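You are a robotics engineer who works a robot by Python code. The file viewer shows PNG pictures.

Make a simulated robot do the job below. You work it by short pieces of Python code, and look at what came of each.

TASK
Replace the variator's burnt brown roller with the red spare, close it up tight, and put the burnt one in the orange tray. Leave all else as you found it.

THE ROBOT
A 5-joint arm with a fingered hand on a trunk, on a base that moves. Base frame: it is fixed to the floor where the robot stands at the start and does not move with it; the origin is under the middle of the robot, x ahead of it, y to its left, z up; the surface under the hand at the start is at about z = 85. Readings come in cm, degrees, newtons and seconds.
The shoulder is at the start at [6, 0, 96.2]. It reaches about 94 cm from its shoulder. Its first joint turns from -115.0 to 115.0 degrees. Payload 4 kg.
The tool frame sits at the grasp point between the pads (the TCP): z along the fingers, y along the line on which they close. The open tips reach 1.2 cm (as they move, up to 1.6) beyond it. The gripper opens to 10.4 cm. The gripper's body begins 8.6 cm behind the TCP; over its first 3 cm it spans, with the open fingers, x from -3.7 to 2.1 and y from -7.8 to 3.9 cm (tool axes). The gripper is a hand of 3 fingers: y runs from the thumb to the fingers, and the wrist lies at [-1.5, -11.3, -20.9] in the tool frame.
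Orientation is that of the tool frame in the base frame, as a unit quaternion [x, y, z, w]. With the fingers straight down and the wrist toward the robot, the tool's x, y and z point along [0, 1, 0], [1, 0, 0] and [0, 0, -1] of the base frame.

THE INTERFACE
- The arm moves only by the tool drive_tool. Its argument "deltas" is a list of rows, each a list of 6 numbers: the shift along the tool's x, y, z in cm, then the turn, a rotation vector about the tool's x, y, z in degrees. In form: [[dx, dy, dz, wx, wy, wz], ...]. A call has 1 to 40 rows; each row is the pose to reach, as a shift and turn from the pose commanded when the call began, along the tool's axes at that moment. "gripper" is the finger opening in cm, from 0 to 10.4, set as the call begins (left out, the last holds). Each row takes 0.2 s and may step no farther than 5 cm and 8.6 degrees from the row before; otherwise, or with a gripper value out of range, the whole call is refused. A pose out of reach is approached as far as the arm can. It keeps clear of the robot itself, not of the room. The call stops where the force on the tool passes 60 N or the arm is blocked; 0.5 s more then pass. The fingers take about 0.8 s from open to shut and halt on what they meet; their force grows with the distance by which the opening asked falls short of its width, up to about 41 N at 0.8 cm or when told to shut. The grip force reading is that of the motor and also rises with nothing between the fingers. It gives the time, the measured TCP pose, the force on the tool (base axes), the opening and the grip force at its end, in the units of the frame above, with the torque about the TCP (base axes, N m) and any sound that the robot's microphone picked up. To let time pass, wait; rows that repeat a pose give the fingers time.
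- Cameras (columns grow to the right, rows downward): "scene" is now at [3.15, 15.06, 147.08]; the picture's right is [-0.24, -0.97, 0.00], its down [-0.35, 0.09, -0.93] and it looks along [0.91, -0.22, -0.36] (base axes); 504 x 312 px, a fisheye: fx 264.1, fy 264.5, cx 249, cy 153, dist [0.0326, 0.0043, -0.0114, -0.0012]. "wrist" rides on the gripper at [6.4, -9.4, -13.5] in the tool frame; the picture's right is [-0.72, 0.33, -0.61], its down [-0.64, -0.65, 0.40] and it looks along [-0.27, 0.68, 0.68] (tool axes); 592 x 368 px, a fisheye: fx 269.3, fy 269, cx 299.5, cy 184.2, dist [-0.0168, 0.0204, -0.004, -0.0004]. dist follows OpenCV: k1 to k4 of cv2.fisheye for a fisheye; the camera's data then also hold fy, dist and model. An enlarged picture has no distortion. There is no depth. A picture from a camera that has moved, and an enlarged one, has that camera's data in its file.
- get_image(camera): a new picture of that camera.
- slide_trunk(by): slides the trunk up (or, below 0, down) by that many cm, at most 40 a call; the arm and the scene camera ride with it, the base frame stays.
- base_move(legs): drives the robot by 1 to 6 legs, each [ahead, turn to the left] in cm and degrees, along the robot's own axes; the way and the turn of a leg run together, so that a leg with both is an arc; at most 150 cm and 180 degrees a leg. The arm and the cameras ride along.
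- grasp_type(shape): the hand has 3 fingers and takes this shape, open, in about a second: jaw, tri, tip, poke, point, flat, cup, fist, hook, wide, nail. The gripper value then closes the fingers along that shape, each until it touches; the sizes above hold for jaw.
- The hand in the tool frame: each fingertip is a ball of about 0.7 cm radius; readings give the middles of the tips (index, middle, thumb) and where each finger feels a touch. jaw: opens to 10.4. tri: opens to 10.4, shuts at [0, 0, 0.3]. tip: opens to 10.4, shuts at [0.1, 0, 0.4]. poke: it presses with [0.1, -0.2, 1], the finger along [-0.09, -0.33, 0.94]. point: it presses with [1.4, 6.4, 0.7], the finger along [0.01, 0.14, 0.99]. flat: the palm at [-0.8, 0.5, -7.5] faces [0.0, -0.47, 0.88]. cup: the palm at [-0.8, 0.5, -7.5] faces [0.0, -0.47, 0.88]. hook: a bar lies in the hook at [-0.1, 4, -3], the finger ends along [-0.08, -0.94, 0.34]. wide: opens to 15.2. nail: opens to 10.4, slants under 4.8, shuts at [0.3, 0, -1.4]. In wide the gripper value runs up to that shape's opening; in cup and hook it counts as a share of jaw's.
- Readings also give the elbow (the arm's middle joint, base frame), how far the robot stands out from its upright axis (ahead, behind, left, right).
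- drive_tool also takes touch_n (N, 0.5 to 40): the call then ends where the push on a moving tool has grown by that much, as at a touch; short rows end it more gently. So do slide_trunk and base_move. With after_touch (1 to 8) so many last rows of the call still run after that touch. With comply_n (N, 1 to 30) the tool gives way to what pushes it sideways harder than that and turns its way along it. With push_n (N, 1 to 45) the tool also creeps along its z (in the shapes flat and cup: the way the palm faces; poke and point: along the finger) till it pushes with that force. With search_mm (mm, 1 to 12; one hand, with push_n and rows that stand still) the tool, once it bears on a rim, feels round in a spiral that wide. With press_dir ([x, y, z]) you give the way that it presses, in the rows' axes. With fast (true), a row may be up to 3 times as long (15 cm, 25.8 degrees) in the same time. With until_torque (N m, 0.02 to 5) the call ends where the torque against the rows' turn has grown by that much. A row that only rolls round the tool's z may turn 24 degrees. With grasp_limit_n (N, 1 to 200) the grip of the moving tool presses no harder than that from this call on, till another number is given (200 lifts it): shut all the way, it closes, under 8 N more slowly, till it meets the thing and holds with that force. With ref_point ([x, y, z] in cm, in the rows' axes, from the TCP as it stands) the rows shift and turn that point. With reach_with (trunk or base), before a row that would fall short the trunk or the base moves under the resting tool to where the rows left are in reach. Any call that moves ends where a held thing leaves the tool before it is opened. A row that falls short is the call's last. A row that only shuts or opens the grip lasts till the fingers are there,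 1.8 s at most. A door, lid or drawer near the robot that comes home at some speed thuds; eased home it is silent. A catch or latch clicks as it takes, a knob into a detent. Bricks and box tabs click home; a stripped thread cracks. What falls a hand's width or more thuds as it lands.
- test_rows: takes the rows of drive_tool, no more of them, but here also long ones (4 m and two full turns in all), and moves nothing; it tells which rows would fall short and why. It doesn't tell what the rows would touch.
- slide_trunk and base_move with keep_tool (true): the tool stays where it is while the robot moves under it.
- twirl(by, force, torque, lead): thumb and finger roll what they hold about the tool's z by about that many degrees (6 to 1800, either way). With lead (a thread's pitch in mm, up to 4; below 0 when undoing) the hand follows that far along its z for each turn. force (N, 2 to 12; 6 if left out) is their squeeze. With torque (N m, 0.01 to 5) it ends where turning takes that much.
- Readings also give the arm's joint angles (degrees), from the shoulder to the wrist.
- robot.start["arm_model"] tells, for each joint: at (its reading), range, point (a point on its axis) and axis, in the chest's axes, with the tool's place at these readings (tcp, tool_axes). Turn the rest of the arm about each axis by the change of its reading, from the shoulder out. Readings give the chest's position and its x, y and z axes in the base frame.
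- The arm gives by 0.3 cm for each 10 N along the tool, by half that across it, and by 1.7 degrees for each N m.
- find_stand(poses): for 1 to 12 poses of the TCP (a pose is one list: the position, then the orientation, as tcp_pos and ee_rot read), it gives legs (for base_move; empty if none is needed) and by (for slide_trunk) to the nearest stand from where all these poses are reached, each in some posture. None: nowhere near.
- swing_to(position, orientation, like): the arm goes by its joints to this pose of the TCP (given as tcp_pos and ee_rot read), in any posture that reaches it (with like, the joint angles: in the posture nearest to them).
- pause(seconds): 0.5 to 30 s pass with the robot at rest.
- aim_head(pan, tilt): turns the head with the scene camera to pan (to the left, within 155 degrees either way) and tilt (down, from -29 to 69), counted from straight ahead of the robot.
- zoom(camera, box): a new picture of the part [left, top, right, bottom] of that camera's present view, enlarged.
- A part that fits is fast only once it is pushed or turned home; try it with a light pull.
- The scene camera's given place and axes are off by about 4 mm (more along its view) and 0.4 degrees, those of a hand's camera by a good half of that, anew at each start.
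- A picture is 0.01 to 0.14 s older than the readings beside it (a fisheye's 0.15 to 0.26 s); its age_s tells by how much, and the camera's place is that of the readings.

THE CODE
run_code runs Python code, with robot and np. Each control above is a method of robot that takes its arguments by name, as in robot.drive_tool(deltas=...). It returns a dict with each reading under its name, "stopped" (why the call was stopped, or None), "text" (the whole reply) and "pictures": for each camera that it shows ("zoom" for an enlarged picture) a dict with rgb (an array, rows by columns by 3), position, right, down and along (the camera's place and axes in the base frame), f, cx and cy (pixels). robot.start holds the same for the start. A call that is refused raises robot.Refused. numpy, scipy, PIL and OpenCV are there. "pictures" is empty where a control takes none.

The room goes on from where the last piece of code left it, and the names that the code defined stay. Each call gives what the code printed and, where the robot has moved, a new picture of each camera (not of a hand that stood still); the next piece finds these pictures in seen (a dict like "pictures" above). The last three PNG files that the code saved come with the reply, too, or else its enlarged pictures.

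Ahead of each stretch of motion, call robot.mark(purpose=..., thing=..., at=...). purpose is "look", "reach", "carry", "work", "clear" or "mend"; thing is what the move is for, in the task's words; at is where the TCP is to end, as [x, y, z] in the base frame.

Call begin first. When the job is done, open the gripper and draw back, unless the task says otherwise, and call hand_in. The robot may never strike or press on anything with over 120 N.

Request:
begin()

```text
The code runs in /workdir/runs/start0.
t: 0.0
tcp_pos: [57.97, -34.24, 101.96]
ee_rot: [0.885, 0.466, -0.001, 0.0]
contact_force: [0.2, 0.5, 0.4]
ft_torque: [0.02, 0.01, 0.0]
opening: 10.36
grip_force: 0.1
shape: jaw
fingertips: [[0.65, 5.76, 0.35], [-1.11, 5.86, 0.4], [-0.06, -5.83, 0.16]]
joint angles: [34.8, 20.8, 0.0, 81.2, 0.0, 41.0, -0.3]
elbow: [18.79, -9.05, 126.59]
trunk travel left (down, up): [-47.5, 51.5]
robot x, y, heading: [-0.04, -0.42, 0.1]
stands out: [64.3, 28.6, 32.6, 40.3]
chest position: [-0.11, -0.1, 96.25]
chest axes: [[1.0, 0.0, 0.0], [0.0, 1.0, 0.0], [0.0, 0.0, 1.0]]
head pan, tilt: [-13.7, 21.1]
at 0 s; pictures: scene, wrist
```

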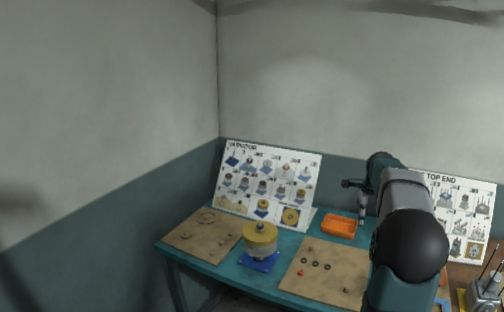

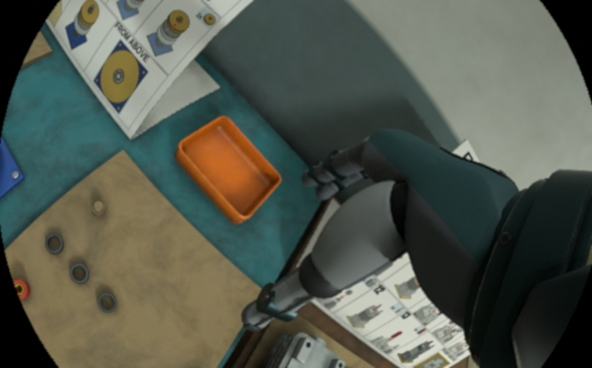

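```python
import numpy as np, cv2
from PIL import Image
print(robot.start.keys())
print(robot.start['arm_model'])
for k,v in robot.start['pictures'].items():
    print(k,{a:(b if a!='rgb' else b.shape) for a,b in v.items()})
def save(p,name,s=1):
    im=Image.fromarray(p['rgb'])
    if s!=1: im=im.resize((int(im.width*s),int(im.height*s)),Image.LANCZOS)
    im.save(name)
z1=robot.zoom(camera='scene',box=[205,135,330,240])['pictures']['zoom']; save(z1,'z1.png')
z2=robot.zoom(camera='scene',box=[225,205,295,280])['pictures']['zoom']; save(z2,'z2.png')
z3=robot.zoom(camera='scene',box=[150,190,380,312])['pictures']['zoom']; save(z3,'z3.png')
print({a:(b if a!='rgb' else b.shape) for a,b in z1.items()})
```

```text
dict_keys(['stopped', 'text', 't', 'tcp_pos', 'ee_rot', 'contact_force', 'ft_torque', 'opening', 'grip_force', 'shape', 'fingertips', 'joint angles', 'elbow', 'trunk travel left (down, up)', 'robot x, y, heading', 'stands out', 'chest position', 'chest axes', 'head pan, tilt', 'pictures', 'arm_model'])
{'at': [34.77, 20.78, 0.0, 81.24, 0.0, 40.97, -0.32], 'range': [[-112.0, 112.0], [-18.0, 155.0], [0.0, 0.0], [2.0, 147.0], [0.0, 0.0], [-115.0, 115.0], [-172.0, 172.0]], 'point': [[6.0, 0.0, -9.99], [6.0, 0.0, 0.01], [8.96, -2.06, 9.53], [18.76, -8.86, 30.41], [28.51, -15.63, 31.7], [47.89, -29.09, 26.68], [51.35, -31.49, 21.09]], 'axis': [[0.0, 0.0, -1.0], [0.5703, 0.8214, 0.0], [0.0, 0.0, 0.0], [0.5703, 0.8214, 0.0], [0.0, 0.0, 0.0], [0.5703, 0.8214, 0.0], [0.4944, -0.3433, -0.7985]], 'slides': [False, False, False, False, False, False, False], 'tcp': [58.06, -34.33, 5.76], 'tool_axes': [[0.5666, 0.824, -0.0034], [0.824, -0.5666, 0.0001], [-0.0018, -0.0029, -1.0]]}
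scene {'position': array([  3.15,  15.06, 147.08]), 'right': array([-0.2364, -0.9717,  0.    ]), 'down': array([-0.3503,  0.0852, -0.9328]), 'along': array([ 0.9063, -0.2205, -0.3605]), 'f': 264.1, 'cx': 249.0, 'cy': 153.0, 'fy': 264.5, 'dist': array([ 0.0326,  0.0043, -0.0114, -0.0012]), 'model': 'fisheye', 'age_s': 0.19, 'rgb': (312, 504, 3)}
wrist {'position': array([ 53.89, -23.59, 115.49]), 'right': array([-0.1369, -0.7755,  0.6163]), 'down': array([-0.9021, -0.1593, -0.4009]), 'along': array([ 0.4091, -0.611 , -0.6778]), 'f': 269.3, 'cx': 299.5, 'cy': 184.2, 'fy': 269.0, 'dist': array([-0.0168,  0.0204, -0.004 , -0.0004]), 'model': 'fisheye', 'age_s': 0.248, 'rgb': (368, 592, 3)}
{'position': array([  3.15,  15.06, 147.08]), 'right': array([-0.2364, -0.9717,  0.    ]), 'down': array([-0.3503,  0.0852, -0.9328]), 'along': array([ 0.9063, -0.2205, -0.3605]), 'f': 1006.6, 'cx': 174.7, 'cy': 110.8, 'age_s': 0.19, 'rgb': (504, 504, 3)}
at 0 s; pictures: z1.png, z2.png, z3.png
```

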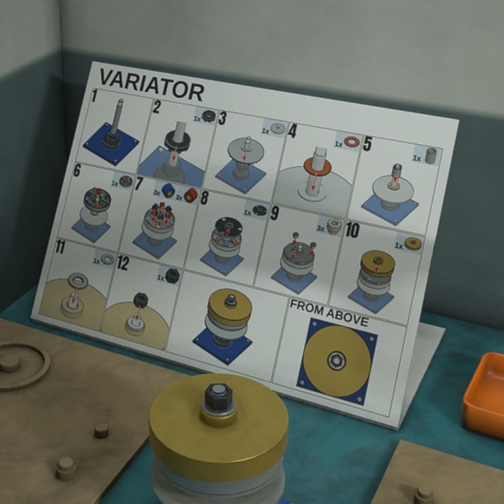

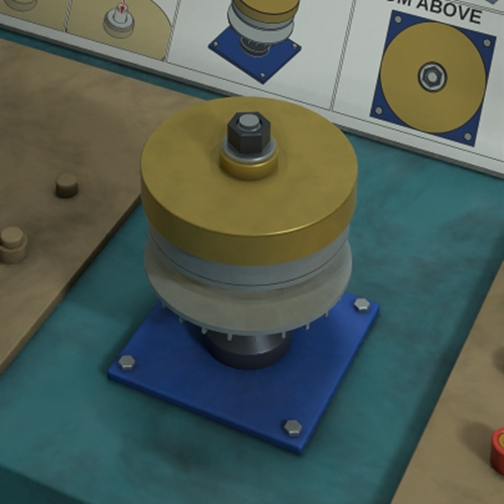

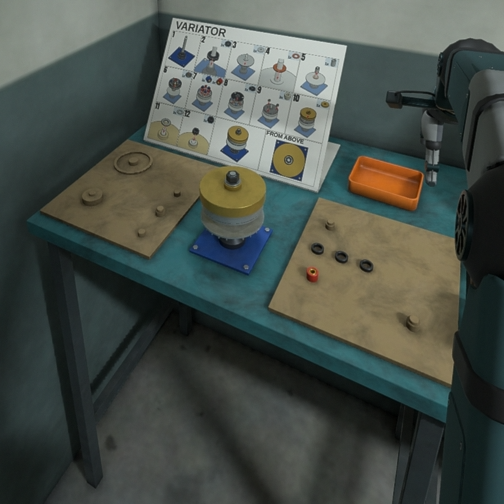

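```python
def zz(cam,box,name=None,s=1):
    z=robot.zoom(camera=cam,box=box)['pictures']['zoom']
    if name: save(z,name,s)
    return z
a=zz('scene',[218,148,268,198],'z1.png',2)
b=zz('scene',[262,155,322,205],'z2.png',2)
c=zz('scene',[210,175,270,225],'z3.png',2)
```

```text
at 0 s; pictures: z1.png, z2.png, z3.png
```

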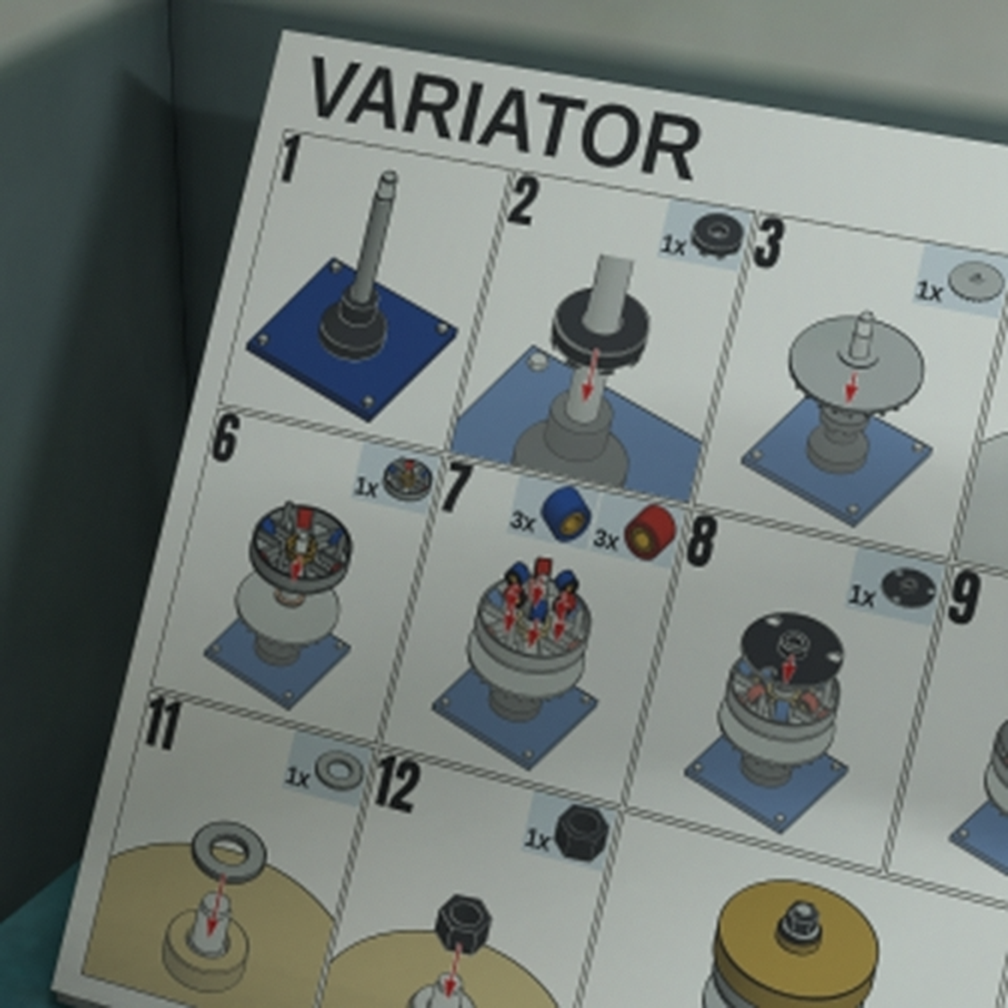

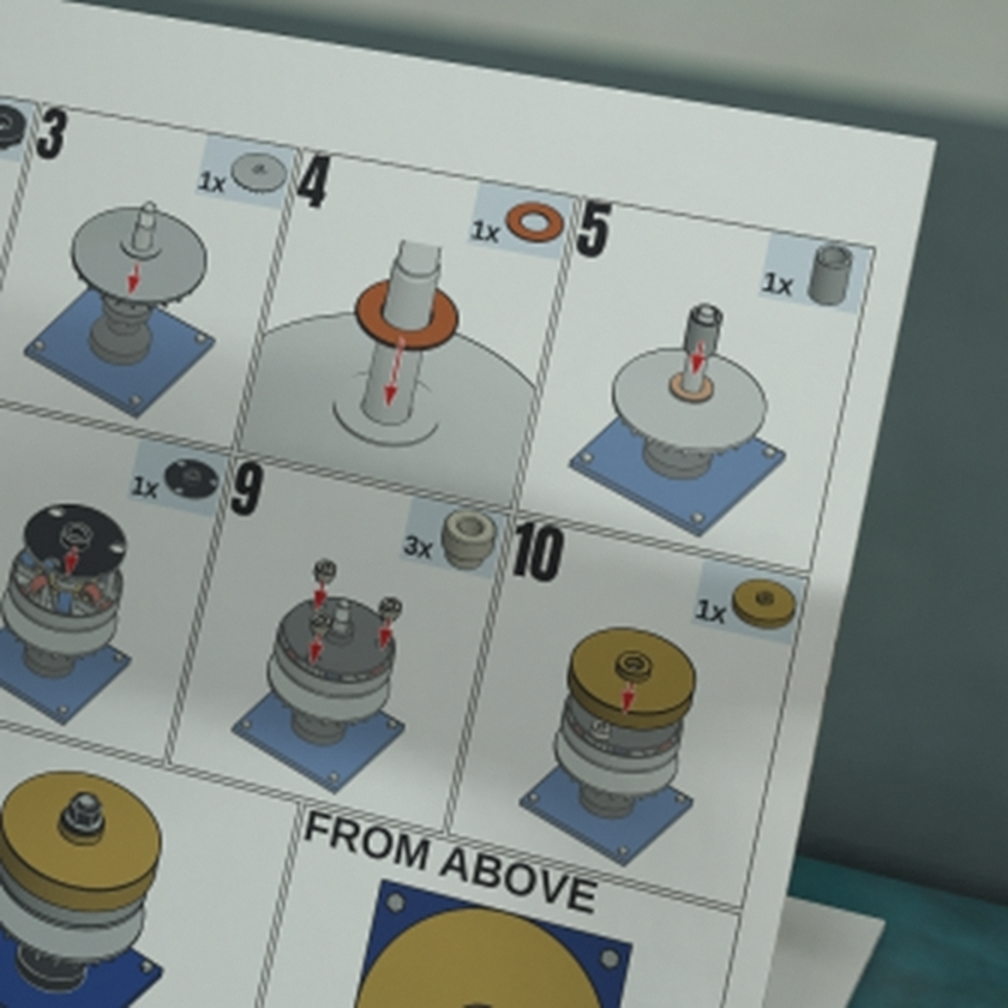

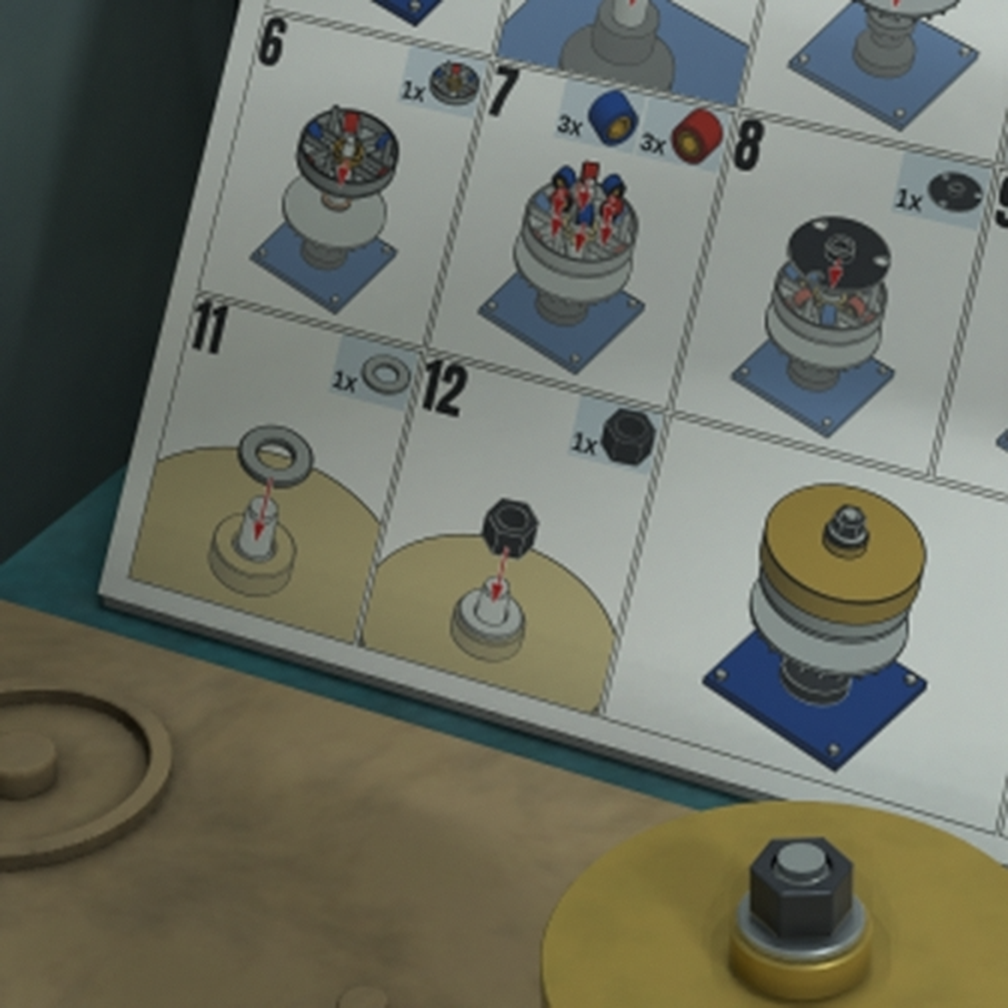

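```python
a=zz('scene',[158,200,248,275],'z1.png',2)
b=zz('scene',[275,232,375,312],'z2.png',2)
c=zz('scene',[236,165,296,205],'z3.png',2)
```

```text
at 0 s; pictures: z1.png, z2.png, z3.png
```

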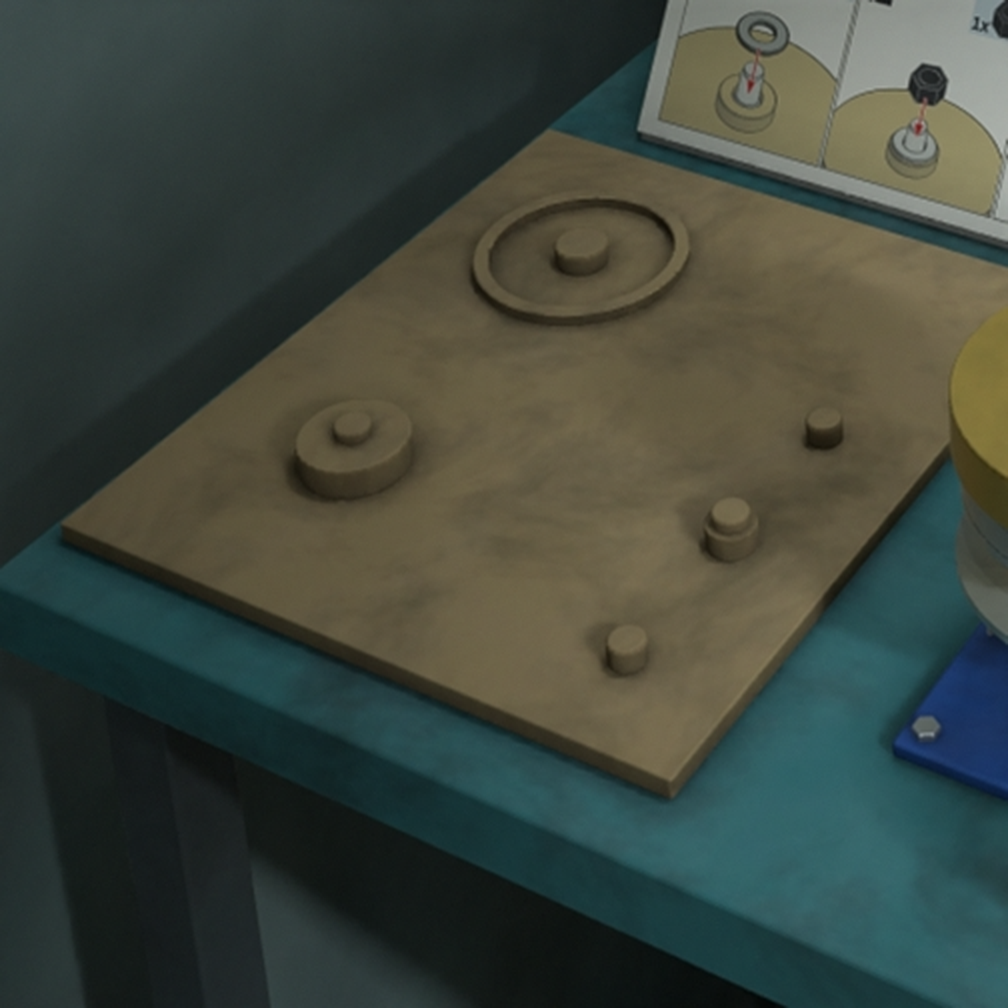

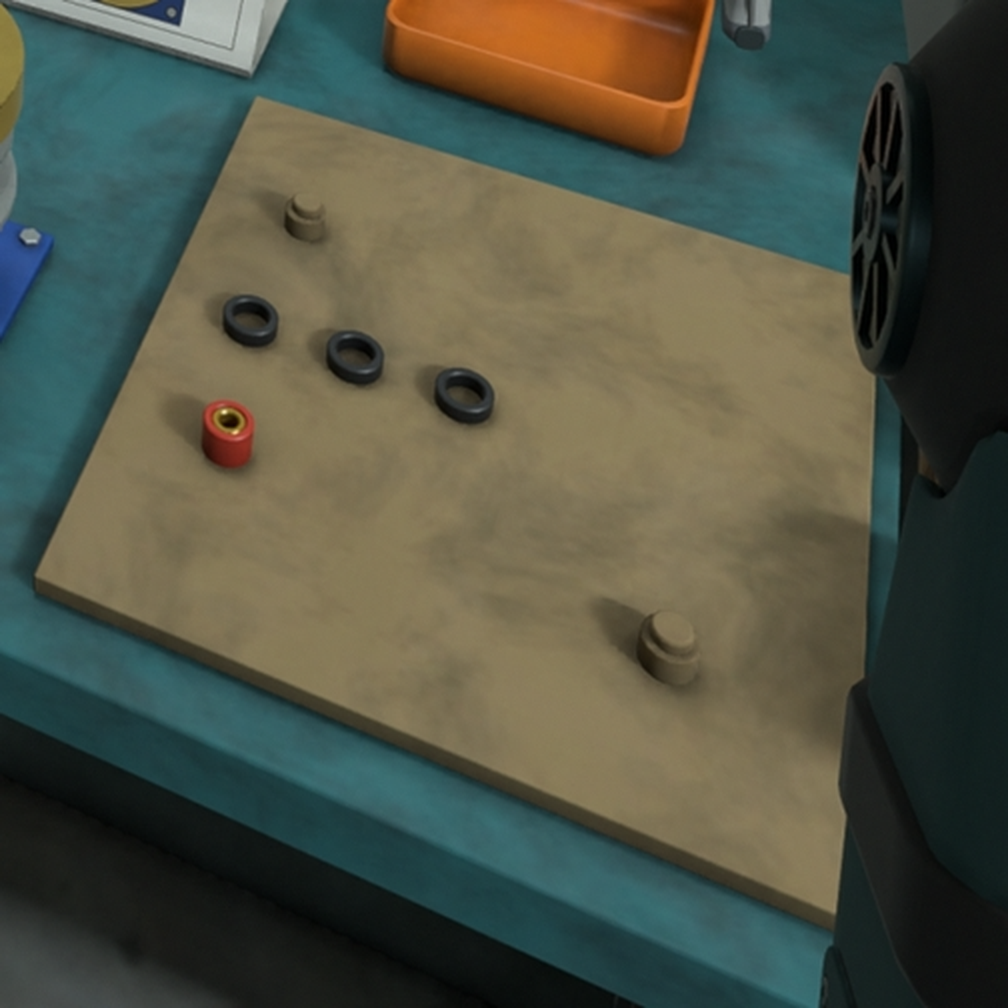

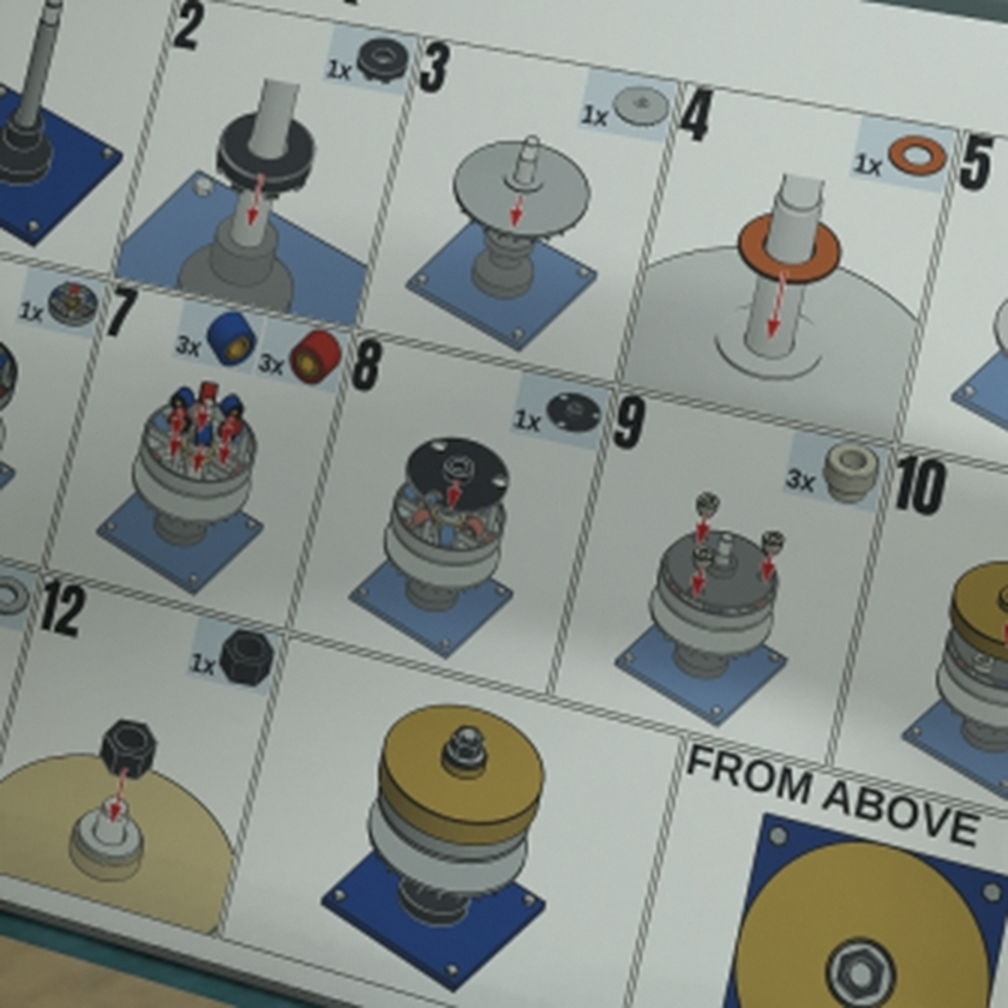

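```python
Zs_R=b; Zs_L=a
w1=zz('wrist',[0,180,140,320],'z1.png',1.5)
w2=zz('wrist',[150,100,300,240],'z2.png',1.5)
w3=zz('wrist',[0,0,200,200],'z3.png',1.5)
for z in (a,b,w1,w2,w3): print({k:(v if k!='rgb' else v.shape) for k,v in z.items()})
```

```text
{'position': array([  3.15,  15.06, 147.08]), 'right': array([-0.2364, -0.9717,  0.    ]), 'down': array([-0.3503,  0.0852, -0.9328]), 'along': array([ 0.9063, -0.2205, -0.3605]), 'f': 1327.7, 'cx': 508.8, 'cy': -208.1, 'age_s': 0.19, 'rgb': (504, 504, 3)}
{'position': array([  3.15,  15.06, 147.08]), 'right': array([-0.2364, -0.9717,  0.    ]), 'down': array([-0.3503,  0.0852, -0.9328]), 'along': array([ 0.9063, -0.2205, -0.3605]), 'f': 1044.5, 'cx': -106.2, 'cy': -293.2, 'age_s': 0.19, 'rgb': (504, 504, 3)}
{'position': array([ 53.89, -23.59, 115.49]), 'right': array([-0.1369, -0.7755,  0.6163]), 'down': array([-0.9021, -0.1593, -0.4009]), 'along': array([ 0.4091, -0.611 , -0.6778]), 'f': 272.5, 'cx': 584.1, 'cy': 7.6, 'age_s': 0.248, 'rgb': (592, 592, 3)}
{'position': array([ 53.89, -23.59, 115.49]), 'right': array([-0.1369, -0.7755,  0.6163]), 'down': array([-0.9021, -0.1593, -0.4009]), 'along': array([ 0.4091, -0.611 , -0.6778]), 'f': 910.6, 'cx': 590.1, 'cy': 354.3, 'age_s': 0.248, 'rgb': (592, 592, 3)}
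{'position': array([ 53.89, -23.59, 115.49]), 'right': array([-0.1369, -0.7755,  0.6163]), 'down': array([-0.9021, -0.1593, -0.4009]), 'along': array([ 0.4091, -0.611 , -0.6778]), 'f': 262.9, 'cx': 563.8, 'cy': 563.8, 'age_s': 0.248, 'rgb': (592, 592, 3)}
at 0 s; pictures: z1.png, z2.png, z3.png
```

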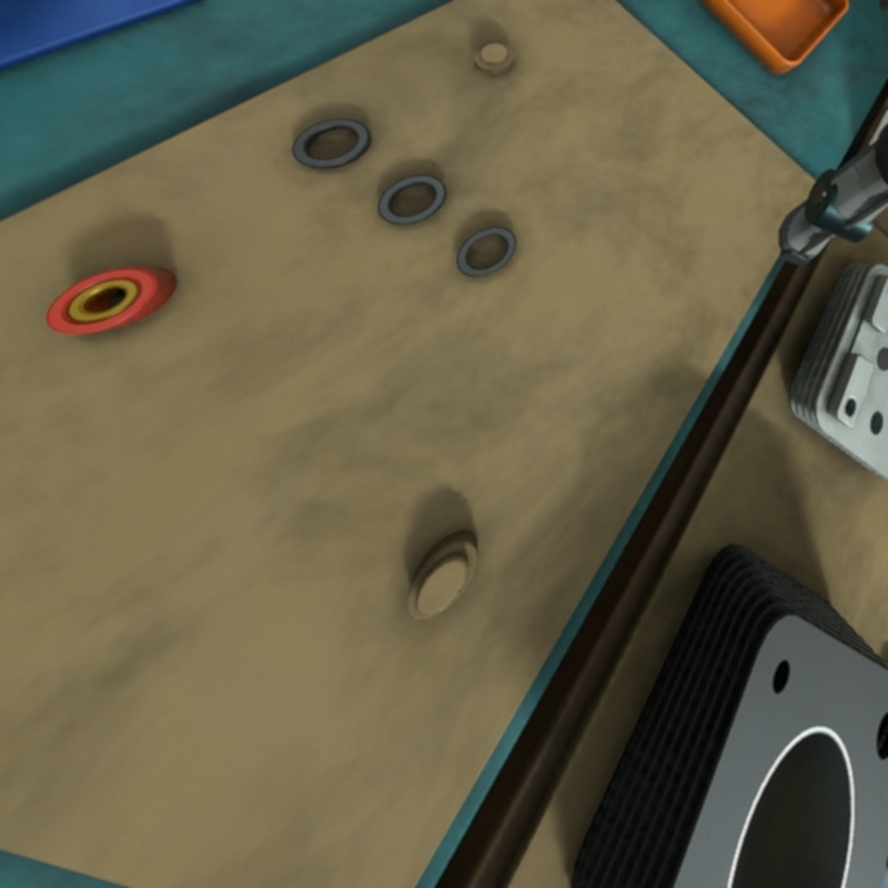

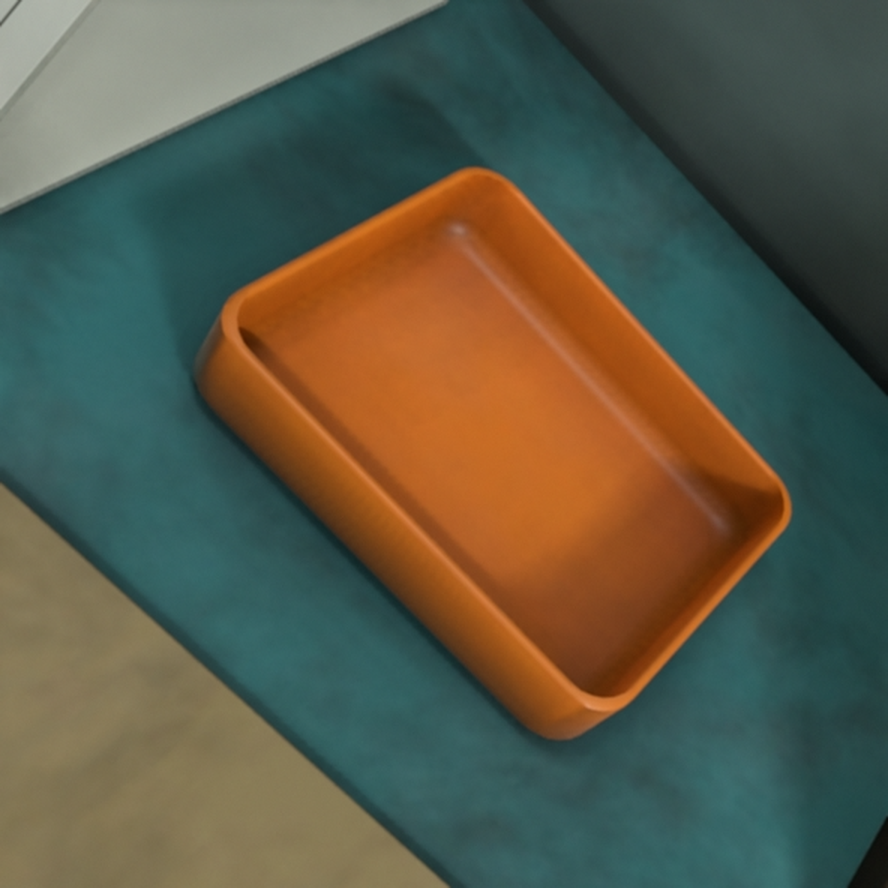

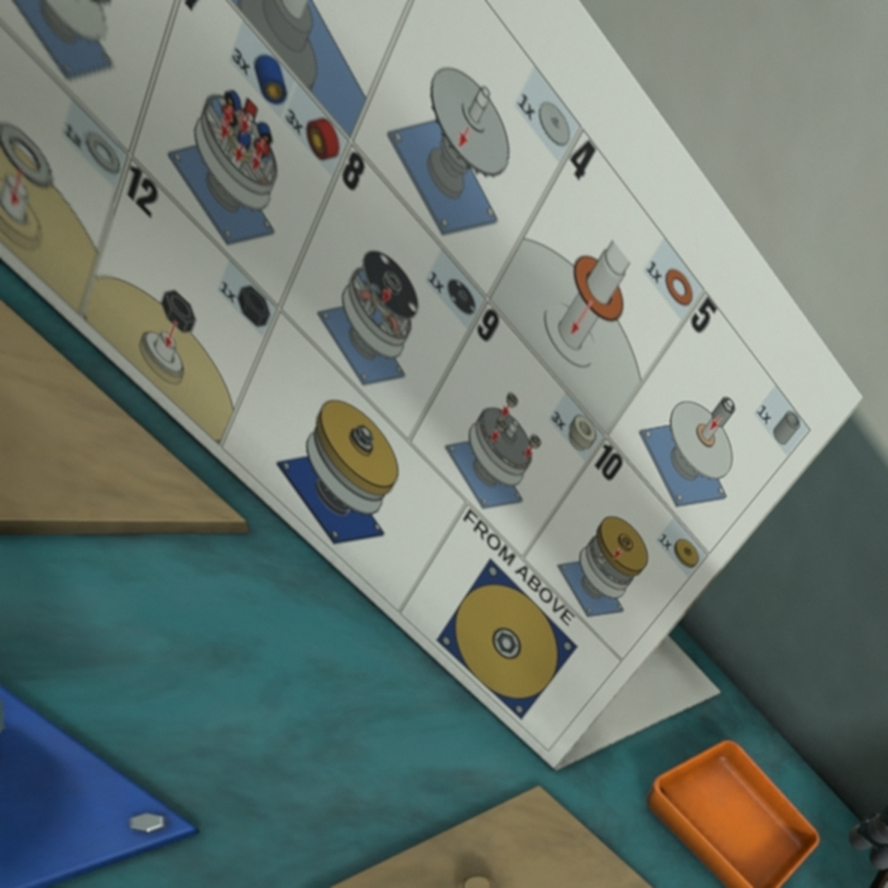

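```python
from scipy.spatial.transform import Rotation as Rot, Slerp
def ray(p,u,v):
    fx=p['f']; fy=p.get('fy',fx)
    x=(u-p['cx'])/fx; y=(v-p['cy'])/fy
    if p.get('model')=='fisheye':
        td=np.hypot(x,y); th=td; k=p['dist']
        for _ in range(20):
            g=th*(1+k[0]*th**2+k[1]*th**4+k[2]*th**6+k[3]*th**8)-td
            dg=1+3*k[0]*th**2+5*k[1]*th**4+7*k[2]*th**6+9*k[3]*th**8
            th-=g/dg
        d=np.array([np.sin(th)*x/max(td,1e-9),np.sin(th)*y/max(td,1e-9),np.cos(th)])
    else: d=np.array([x,y,1.])
    w=d[0]*np.array(p['right'])+d[1]*np.array(p['down'])+d[2]*np.array(p['along'])
    return np.array(p['position'],float),w/np.linalg.norm(w)
def proj(p,P):
    P=np.asarray(P,float); d=P-np.array(p['position'])
    x=d@np.array(p['right']);y=d@np.array(p['down']);z=d@np.array(p['along'])
    fx=p['f']; fy=p.get('fy',fx)
    if p.get('model')=='fisheye':
        r=np.hypot(x,y); th=np.arctan2(r,z);k=p['dist']
        td=th*(1+k[0]*th**2+k[1]*th**4+k[2]*th**6+k[3]*th**8)
        return np.stack([p['cx']+fx*td*x/np.maximum(r,1e-9),p['cy']+fy*td*y/np.maximum(r,1e-9)],-1)
    return np.stack([p['cx']+fx*x/z,p['cy']+fy*y/z],-1)
def unsc(u,s): return (u+0.5)/s-0.5
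def rayS(p,u,v,s=1): return ray(p,unsc(u,s),unsc(v,s))
def onz(p,u,v,z,s=1):
    o,d=rayS(p,u,v,s); return o+d*(z-o[2])/d[2]
def tri(rays):
    A=np.zeros((3,3));bb=np.zeros(3)
    for o,d in rays:
        M=np.eye(3)-np.outer(d,d);A+=M;bb+=M@o
    P=np.linalg.solve(A,bb)
    return P,[round(float(np.linalg.norm(np.cross(P-o,d))),2) for o,d in rays]
np.set_printoptions(precision=2,suppress=True)
pairs={'ring1':((250,316),(331,143)),'ring2':((355,352),(412,199)),'ring3':((464,390),(486,251)),'red':((229,417),(103,300)),'pegS':((308,203),(494,52)),'pegL':((674,628),(442,586))}
for k,(s_,w_) in pairs.items():
    print(k,*tri([rayS(Zs_R,*s_,2),rayS(w1,*w_,1.5)]))
print('mat corner',*tri([rayS(Zs_R,257,97,2),rayS(w3,540,787,1.5)]))
print('bolt',*tri([rayS(Zs_R,30,235,2),rayS(w3,147,821,1.5)]))
print('bolt',*tri([rayS(z2,362,302),rayS(w3,147,821,1.5)]))
```

```text
ring1 [ 59.36 -16.84  86.02] [0.02, 0.02]
ring2 [ 56.75 -19.86  86.07] [0.02, 0.02]
ring3 [ 54.13 -22.86  86.12] [0.02, 0.02]
red [ 54.34 -13.58  86.93] [0.03, 0.03]
pegS [ 63.86 -21.41  86.61] [0.04, 0.04]
pegL [ 43.21 -23.73  87.06] [0.02, 0.02]
mat corner [ 71.91 -23.18  85.13] [0.01, 0.01]
bolt [ 66.04 -10.31  85.46] [0.05, 0.05]
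bolt [ 66.03 -10.33  85.52] [0.04, 0.04]
at 0 s; pictures: none, as the robot has not moved
```

```python
for n,(u,v) in {'b1':(362,302),'b2':(127,361),'b3':(293,426)}.items(): print(n,onz(z2,u,v,85.5))
b1=onz(z2,362,302,85.5);b2=onz(z2,127,361,85.5);b3=onz(z2,293,426,85.5)
C=(b1+b2)/2; print('centre',C, np.linalg.norm(b1-b3),np.linalg.norm(b2-b3))
def onaxis(p,u,v,C,s=1):
    o,d=rayS(p,u,v,s)
    t=((C[:2]-o[:2])@d[:2])/(d[:2]@d[:2]); P=o+t*d; return P
print('shaft top',onaxis(z2,249,121,C))
print('cover top centre',onaxis(z2,249,166,C))
for n,(u,v) in {'ringpeg':(582,243),'big':(352,424),'p1':(824,419),'p2':(731,511),'p3':(627,638)}.items(): print(n,onz(Zs_L,u,v,86.5,2))
for n,(u,v) in {'c1':(62,524),'c2':(673,782),'c3':(549,130)}.items(): print(n,onz(Zs_L,u,v,85.4,2))
for n,(u,v) in {'c1':(35,577),'c2':(257,97),'c3':(835,915)}.items(): print(n,onz(Zs_R,u,v,85.4,2))
for n,(u,v) in {'t1':(232,305),'t2':(482,170),'t3':(790,505),'t4':(603,708)}.items(): print(n,onz(w2,u,v,87.5,1.5))
print('table edge',onz(Zs_L,0,570,84.6,2),onz(Zs_R,0,645,84.6,2),onz(Zs_R,820,985,84.6,2))
def topview(p,z,x0,x1,y0,y1,res=0.05):
    xs=np.arange(x1,x0,-res); ys=np.arange(y1,y0,-res)
    X,Y=np.meshgrid(xs,ys,indexing='ij')
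    uv=proj(p,np.stack([X,Y,np.full_like(X,z)],-1)).astype(np.float32)
    return cv2.remap(p['rgb'],uv[...,0],uv[...,1],cv2.INTER_CUBIC)
Image.fromarray(topview(z3,85.4,20,110,-50,40,0.1)).save('top.png')
```

```text
b1 [ 66.01 -10.35  85.5 ]
b2 [64.91  2.88 85.5 ]
b3 [58.87 -4.19 85.5 ]
centre [65.46 -3.73 85.5 ] 9.433307427995835 9.29962896241406
shaft top [65.49 -3.62 98.83]
cover top centre [65.48 -3.66 96.1 ]
ringpeg [90.99 10.99 86.5 ]
big [82.15 19.7  86.5 ]
p1 [78.53  3.69 86.5 ]
p2 [74.64  7.49 86.5 ]
p3 [69.66 11.45 86.5 ]
c1 [80.63 29.31 85.4 ]
c2 [64.66 10.66 85.4 ]
c3 [101.01  11.56  85.4 ]
c1 [51.06 -5.13 85.4 ]
c2 [ 71.62 -23.01  85.4 ]
c3 [ 35.23 -23.61  85.4 ]
t1 [ 73.18 -30.19  87.5 ]
t2 [ 79.46 -36.21  87.5 ]
t3 [ 71.02 -45.33  87.5 ]
t4 [ 64.37 -38.98  87.5 ]
table edge [79.79 31.3  84.6 ] [49.55 -3.4  84.6 ] [ 34.1  -22.38  84.6 ]
at 0 s; pictures: top.png
```

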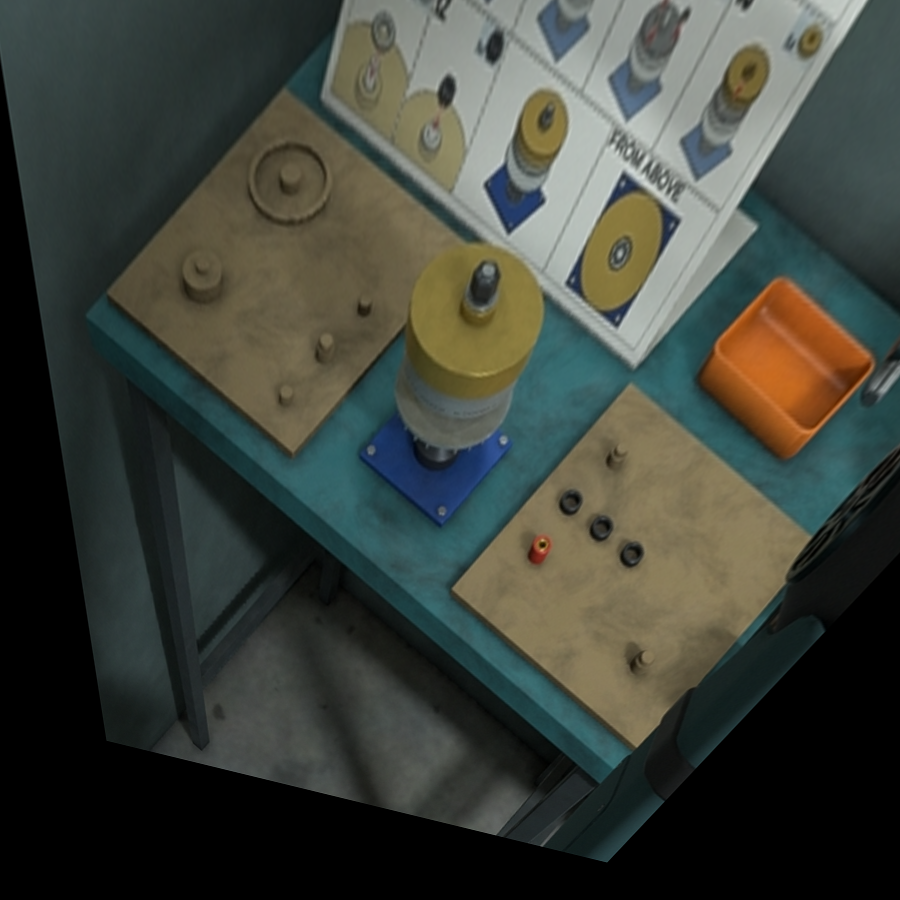

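```python
n1=zz('scene',[238,210,282,254],'z1.png',2)
n2=zz('scene',[285,252,329,296],'z2.png',2)
print(n1['f'],n2['f'])
```

```text
1880.2 1880.2
at 0 s; pictures: z1.png, z2.png
```

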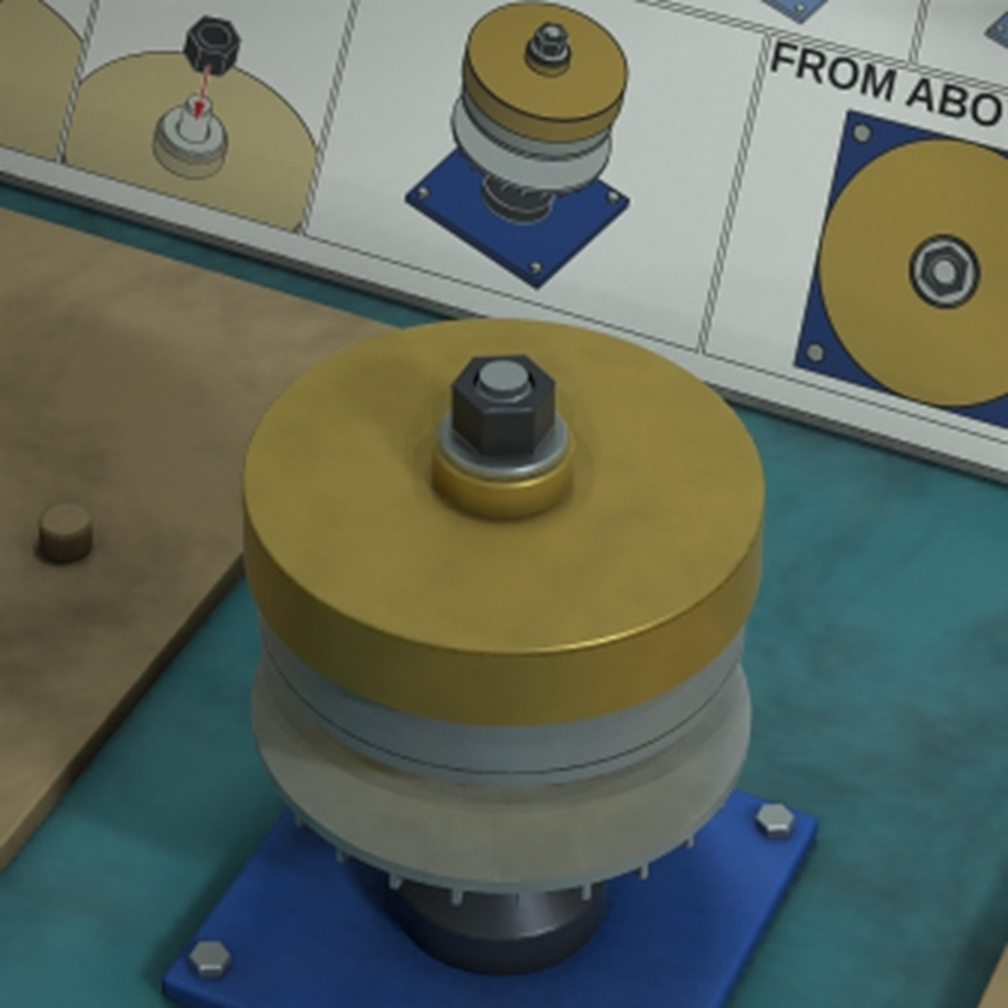

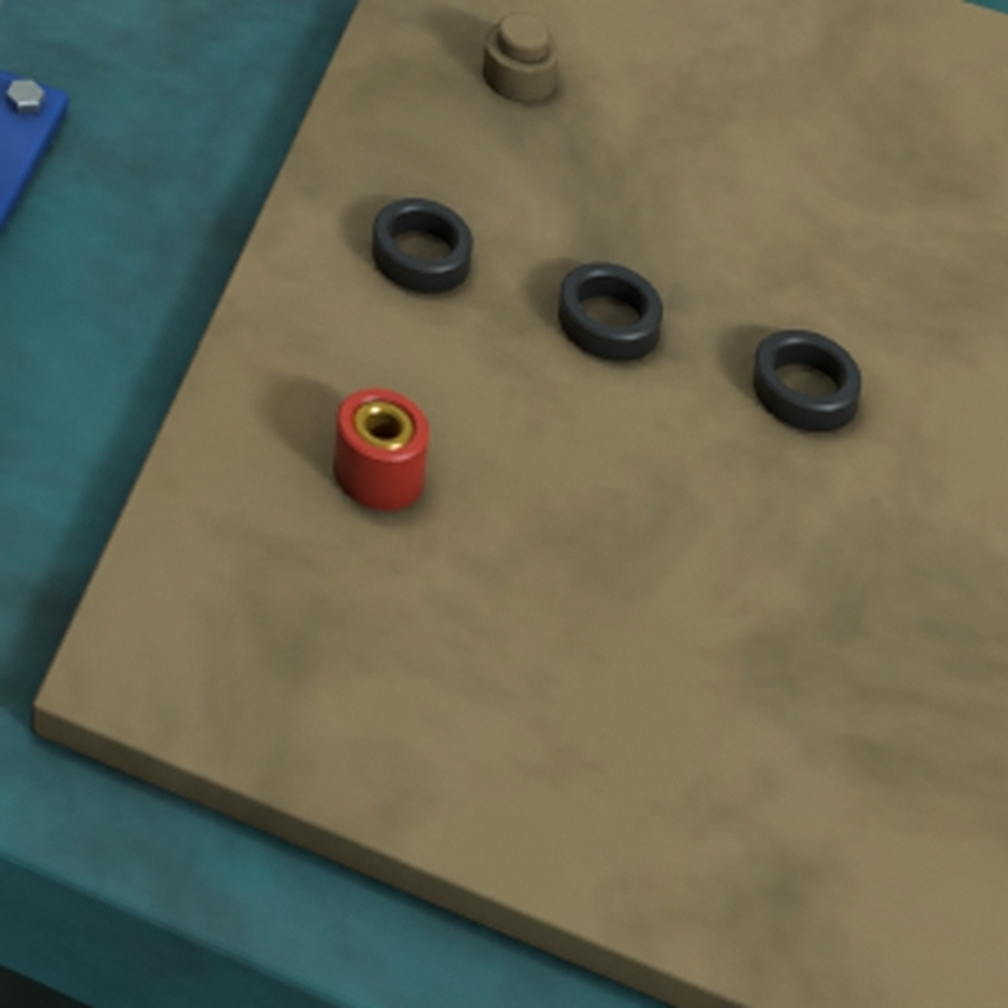

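```python
ST={'last':robot.start}
AM=robot.start['arm_model']
def upd(r):
    ST['last']=r; return r
def pos(): return np.array(ST['last']['tcp_pos'],float)
def rot(): return Rot.from_quat(ST['last']['ee_rot'])
def shoulder():
    r=ST['last']; ax=np.array(r['chest axes']); return np.array(r['chest position'])+6*ax[0]
def down_rot(P,pitch=0):
    s=shoulder(); d=np.asarray(P)[:2]-s[:2]; a=np.arctan2(d[1],d[0])-np.arcsin(1.5/np.linalg.norm(d))
    M=np.array([[-np.sin(a),np.cos(a),0],[np.cos(a),np.sin(a),0],[0,0,-1]]).T
    return Rot.from_matrix(M)*Rot.from_euler('x',pitch,degrees=True)
def brief(r):
    print({k:r.get(k) for k in ['t','stopped','tcp_pos','ee_rot','contact_force','ft_torque','opening','grip_force','fingertips','joint angles']})
def torows(poses,P0=None,R0=None):
    P0=pos() if P0 is None else P0; R0=rot() if R0 is None else R0
    return [list(map(float,np.r_[R0.inv().apply(P-P0),(R0.inv()*R).as_rotvec(degrees=True)])) for P,R in poses]
def path(wps,step=3.0,rnd=0,ease=True):
    # polyline with rounded corners, resampled with easing
    pts=[np.array(w,float) for w in wps]; dense=[pts[0]]
    for i in range(1,len(pts)-1):
        a_,b_,c_=pts[i-1],pts[i],pts[i+1]
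        r1=min(rnd,np.linalg.norm(b_-a_)/2); r2=min(rnd,np.linalg.norm(c_-b_)/2)
        p0=b_+(a_-b_)/max(np.linalg.norm(a_-b_),1e-9)*r1; p2=b_+(c_-b_)/max(np.linalg.norm(c_-b_),1e-9)*r2
        for t in np.linspace(0,1,12): dense.append((1-t)**2*p0+2*t*(1-t)*b_+t*t*p2)
    dense.append(pts[-1]); dense=np.array(dense)
    s=np.r_[0,np.cumsum(np.linalg.norm(np.diff(dense,axis=0),axis=1))]; L=s[-1]
    n=max(1,int(np.ceil(L/step*(1.5 if ease else 1)))); n=min(n,39)
    t=np.arange(1,n+1)/n
    if ease and n>2: t=3*t**2-2*t**3
    return [np.array([np.interp(x*L,s,dense[:,k]) for k in range(3)]) for x in t]
def go(wps,step=3.0,rnd=2,ease=True,hold=0,show=True,**kw):
    ps=path([pos()]+list(wps),step,rnd,ease); ps+= [ps[-1]]*hold
    r=upd(robot.drive_tool(deltas=torows([(P,down_rot(P)) for P in ps]),**kw))
    if show: brief(r)
    return r
C0=np.array([65.47,-3.68])
robot.mark(purpose='reach',thing='variator nut',at=[65.5,-3.7,98.2])
r=upd(robot.grasp_type(shape='tip')); print(r['text'])
r=go([[63,-14,104],[C0[0],C0[1],102.5]],step=4,rnd=6,gripper=4.5); print(r['text'])
```

```text
t: 0.9
tcp_pos: [57.97, -34.25, 101.96]
ee_rot: [0.885, 0.466, -0.001, 0.0]
contact_force: [-0.6, 0.8, -0.1]
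ft_torque: [0.0, -0.02, -0.04]
opening: 10.29
grip_force: 0.2
shape: tip
fingertips: [[0.13, 5.77, 0.28], [-0.88, -0.34, -4.22], [-0.06, -5.83, 0.16]]
joint angles: [34.8, 20.8, 0.0, 81.2, 0.0, 41.0, -0.3]
elbow: [18.79, -9.05, 126.59]
trunk travel left (down, up): [-47.5, 51.5]
robot x, y, heading: [-0.04, -0.42, 0.1]
stands out: [64.0, 28.6, 32.6, 38.7]
chest position: [-0.11, -0.1, 96.25]
chest axes: [[1.0, 0.0, 0.0], [0.0, 1.0, 0.0], [0.0, 0.0, 1.0]]
head pan, tilt: [-13.7, 21.1]
{'t': 3.8, 'stopped': None, 'tcp_pos': [65.65, -3.83, 102.43], 'ee_rot': [0.737, 0.676, -0.003, 0.0], 'contact_force': [1.0, 1.3, -0.8], 'ft_torque': [0.01, 0.01, 0.04], 'opening': 4.53, 'grip_force': 0.1, 'fingertips': [[0.02, 3.07, 0.45], [-0.96, -0.46, -4.71], [0.02, -3.0, 0.38]], 'joint angles': [5.1, 16.1, 0.0, 86.9, 0.0, 40.2, -0.3]}
t: 3.8
tcp_pos: [65.65, -3.83, 102.43]
ee_rot: [0.737, 0.676, -0.003, 0.0]
contact_force: [1.0, 1.3, -0.8]
ft_torque: [0.01, 0.01, 0.04]
opening: 4.53
grip_force: 0.1
shape: tip
fingertips: [[0.02, 3.07, 0.45], [-0.96, -0.46, -4.71], [0.02, -3.0, 0.38]]
joint angles: [5.1, 16.1, 0.0, 86.9, 0.0, 40.2, -0.3]
elbow: [18.81, -1.06, 127.32]
joints allow a turn about the tool's z of: [0.0, 0.0]
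trunk travel left (down, up): [-47.5, 51.5]
robot x, y, heading: [-0.04, -0.42, 0.1]
stands out: [70.9, 28.6, 32.6, 32.6]
chest position: [-0.09, -0.1, 96.25]
chest axes: [[1.0, 0.0, -0.0002], [0.0, 1.0, 0.0], [0.0002, 0.0, 1.0]]
head pan, tilt: [-13.7, 21.1]
at 4 s; pictures: scene, wrist
```

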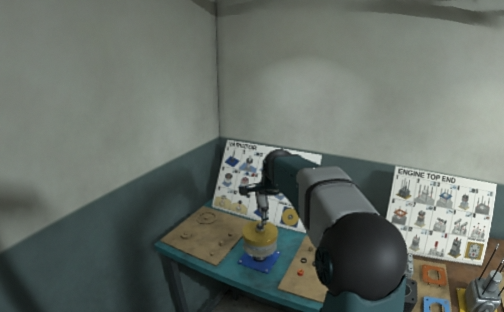

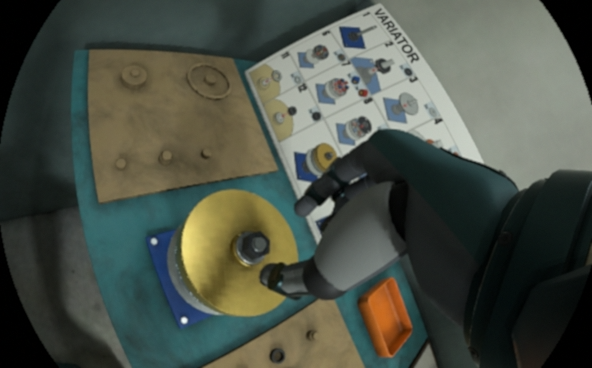

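```python
def tips():
    return pos()+rot().apply(np.array(ST['last']['fingertips']))
def draw(p,name,s=1,pts=(),circles=(),col=(255,0,0)):
    im=cv2.resize(p['rgb'],None,fx=s,fy=s,interpolation=cv2.INTER_CUBIC).copy()
    for P in pts:
        u,v=(proj(p,P)+0.5)*s-0.5
        cv2.drawMarker(im,(int(round(u)),int(round(v))),col,cv2.MARKER_CROSS,12,1)
    for Cc,rr in circles:
        t=np.linspace(0,2*np.pi,90); Q=np.array(Cc)+rr*np.stack([np.cos(t),np.sin(t),0*t],-1)
        uv=(proj(p,Q)+0.5)*s-0.5
        cv2.polylines(im,[np.round(uv*16).astype(np.int32)],True,(0,255,0),1,cv2.LINE_AA,4)
    Image.fromarray(im).save(name)
wa=zz('wrist',[220,190,325,295]); draw(wa,'z1.png',1.7,pts=[*tips(),[65.49,-3.62,98.83]])
sa=zz('scene',[238,200,282,244]); draw(sa,'z2.png',2,pts=[*tips(),[65.49,-3.62,98.83]])
wb=zz('wrist',[140,170,310,340]); draw(wb,'z3.png',1.7,pts=[b1,b2,b3])
```

```text
at 4 s; pictures: z1.png, z2.png, z3.png
```

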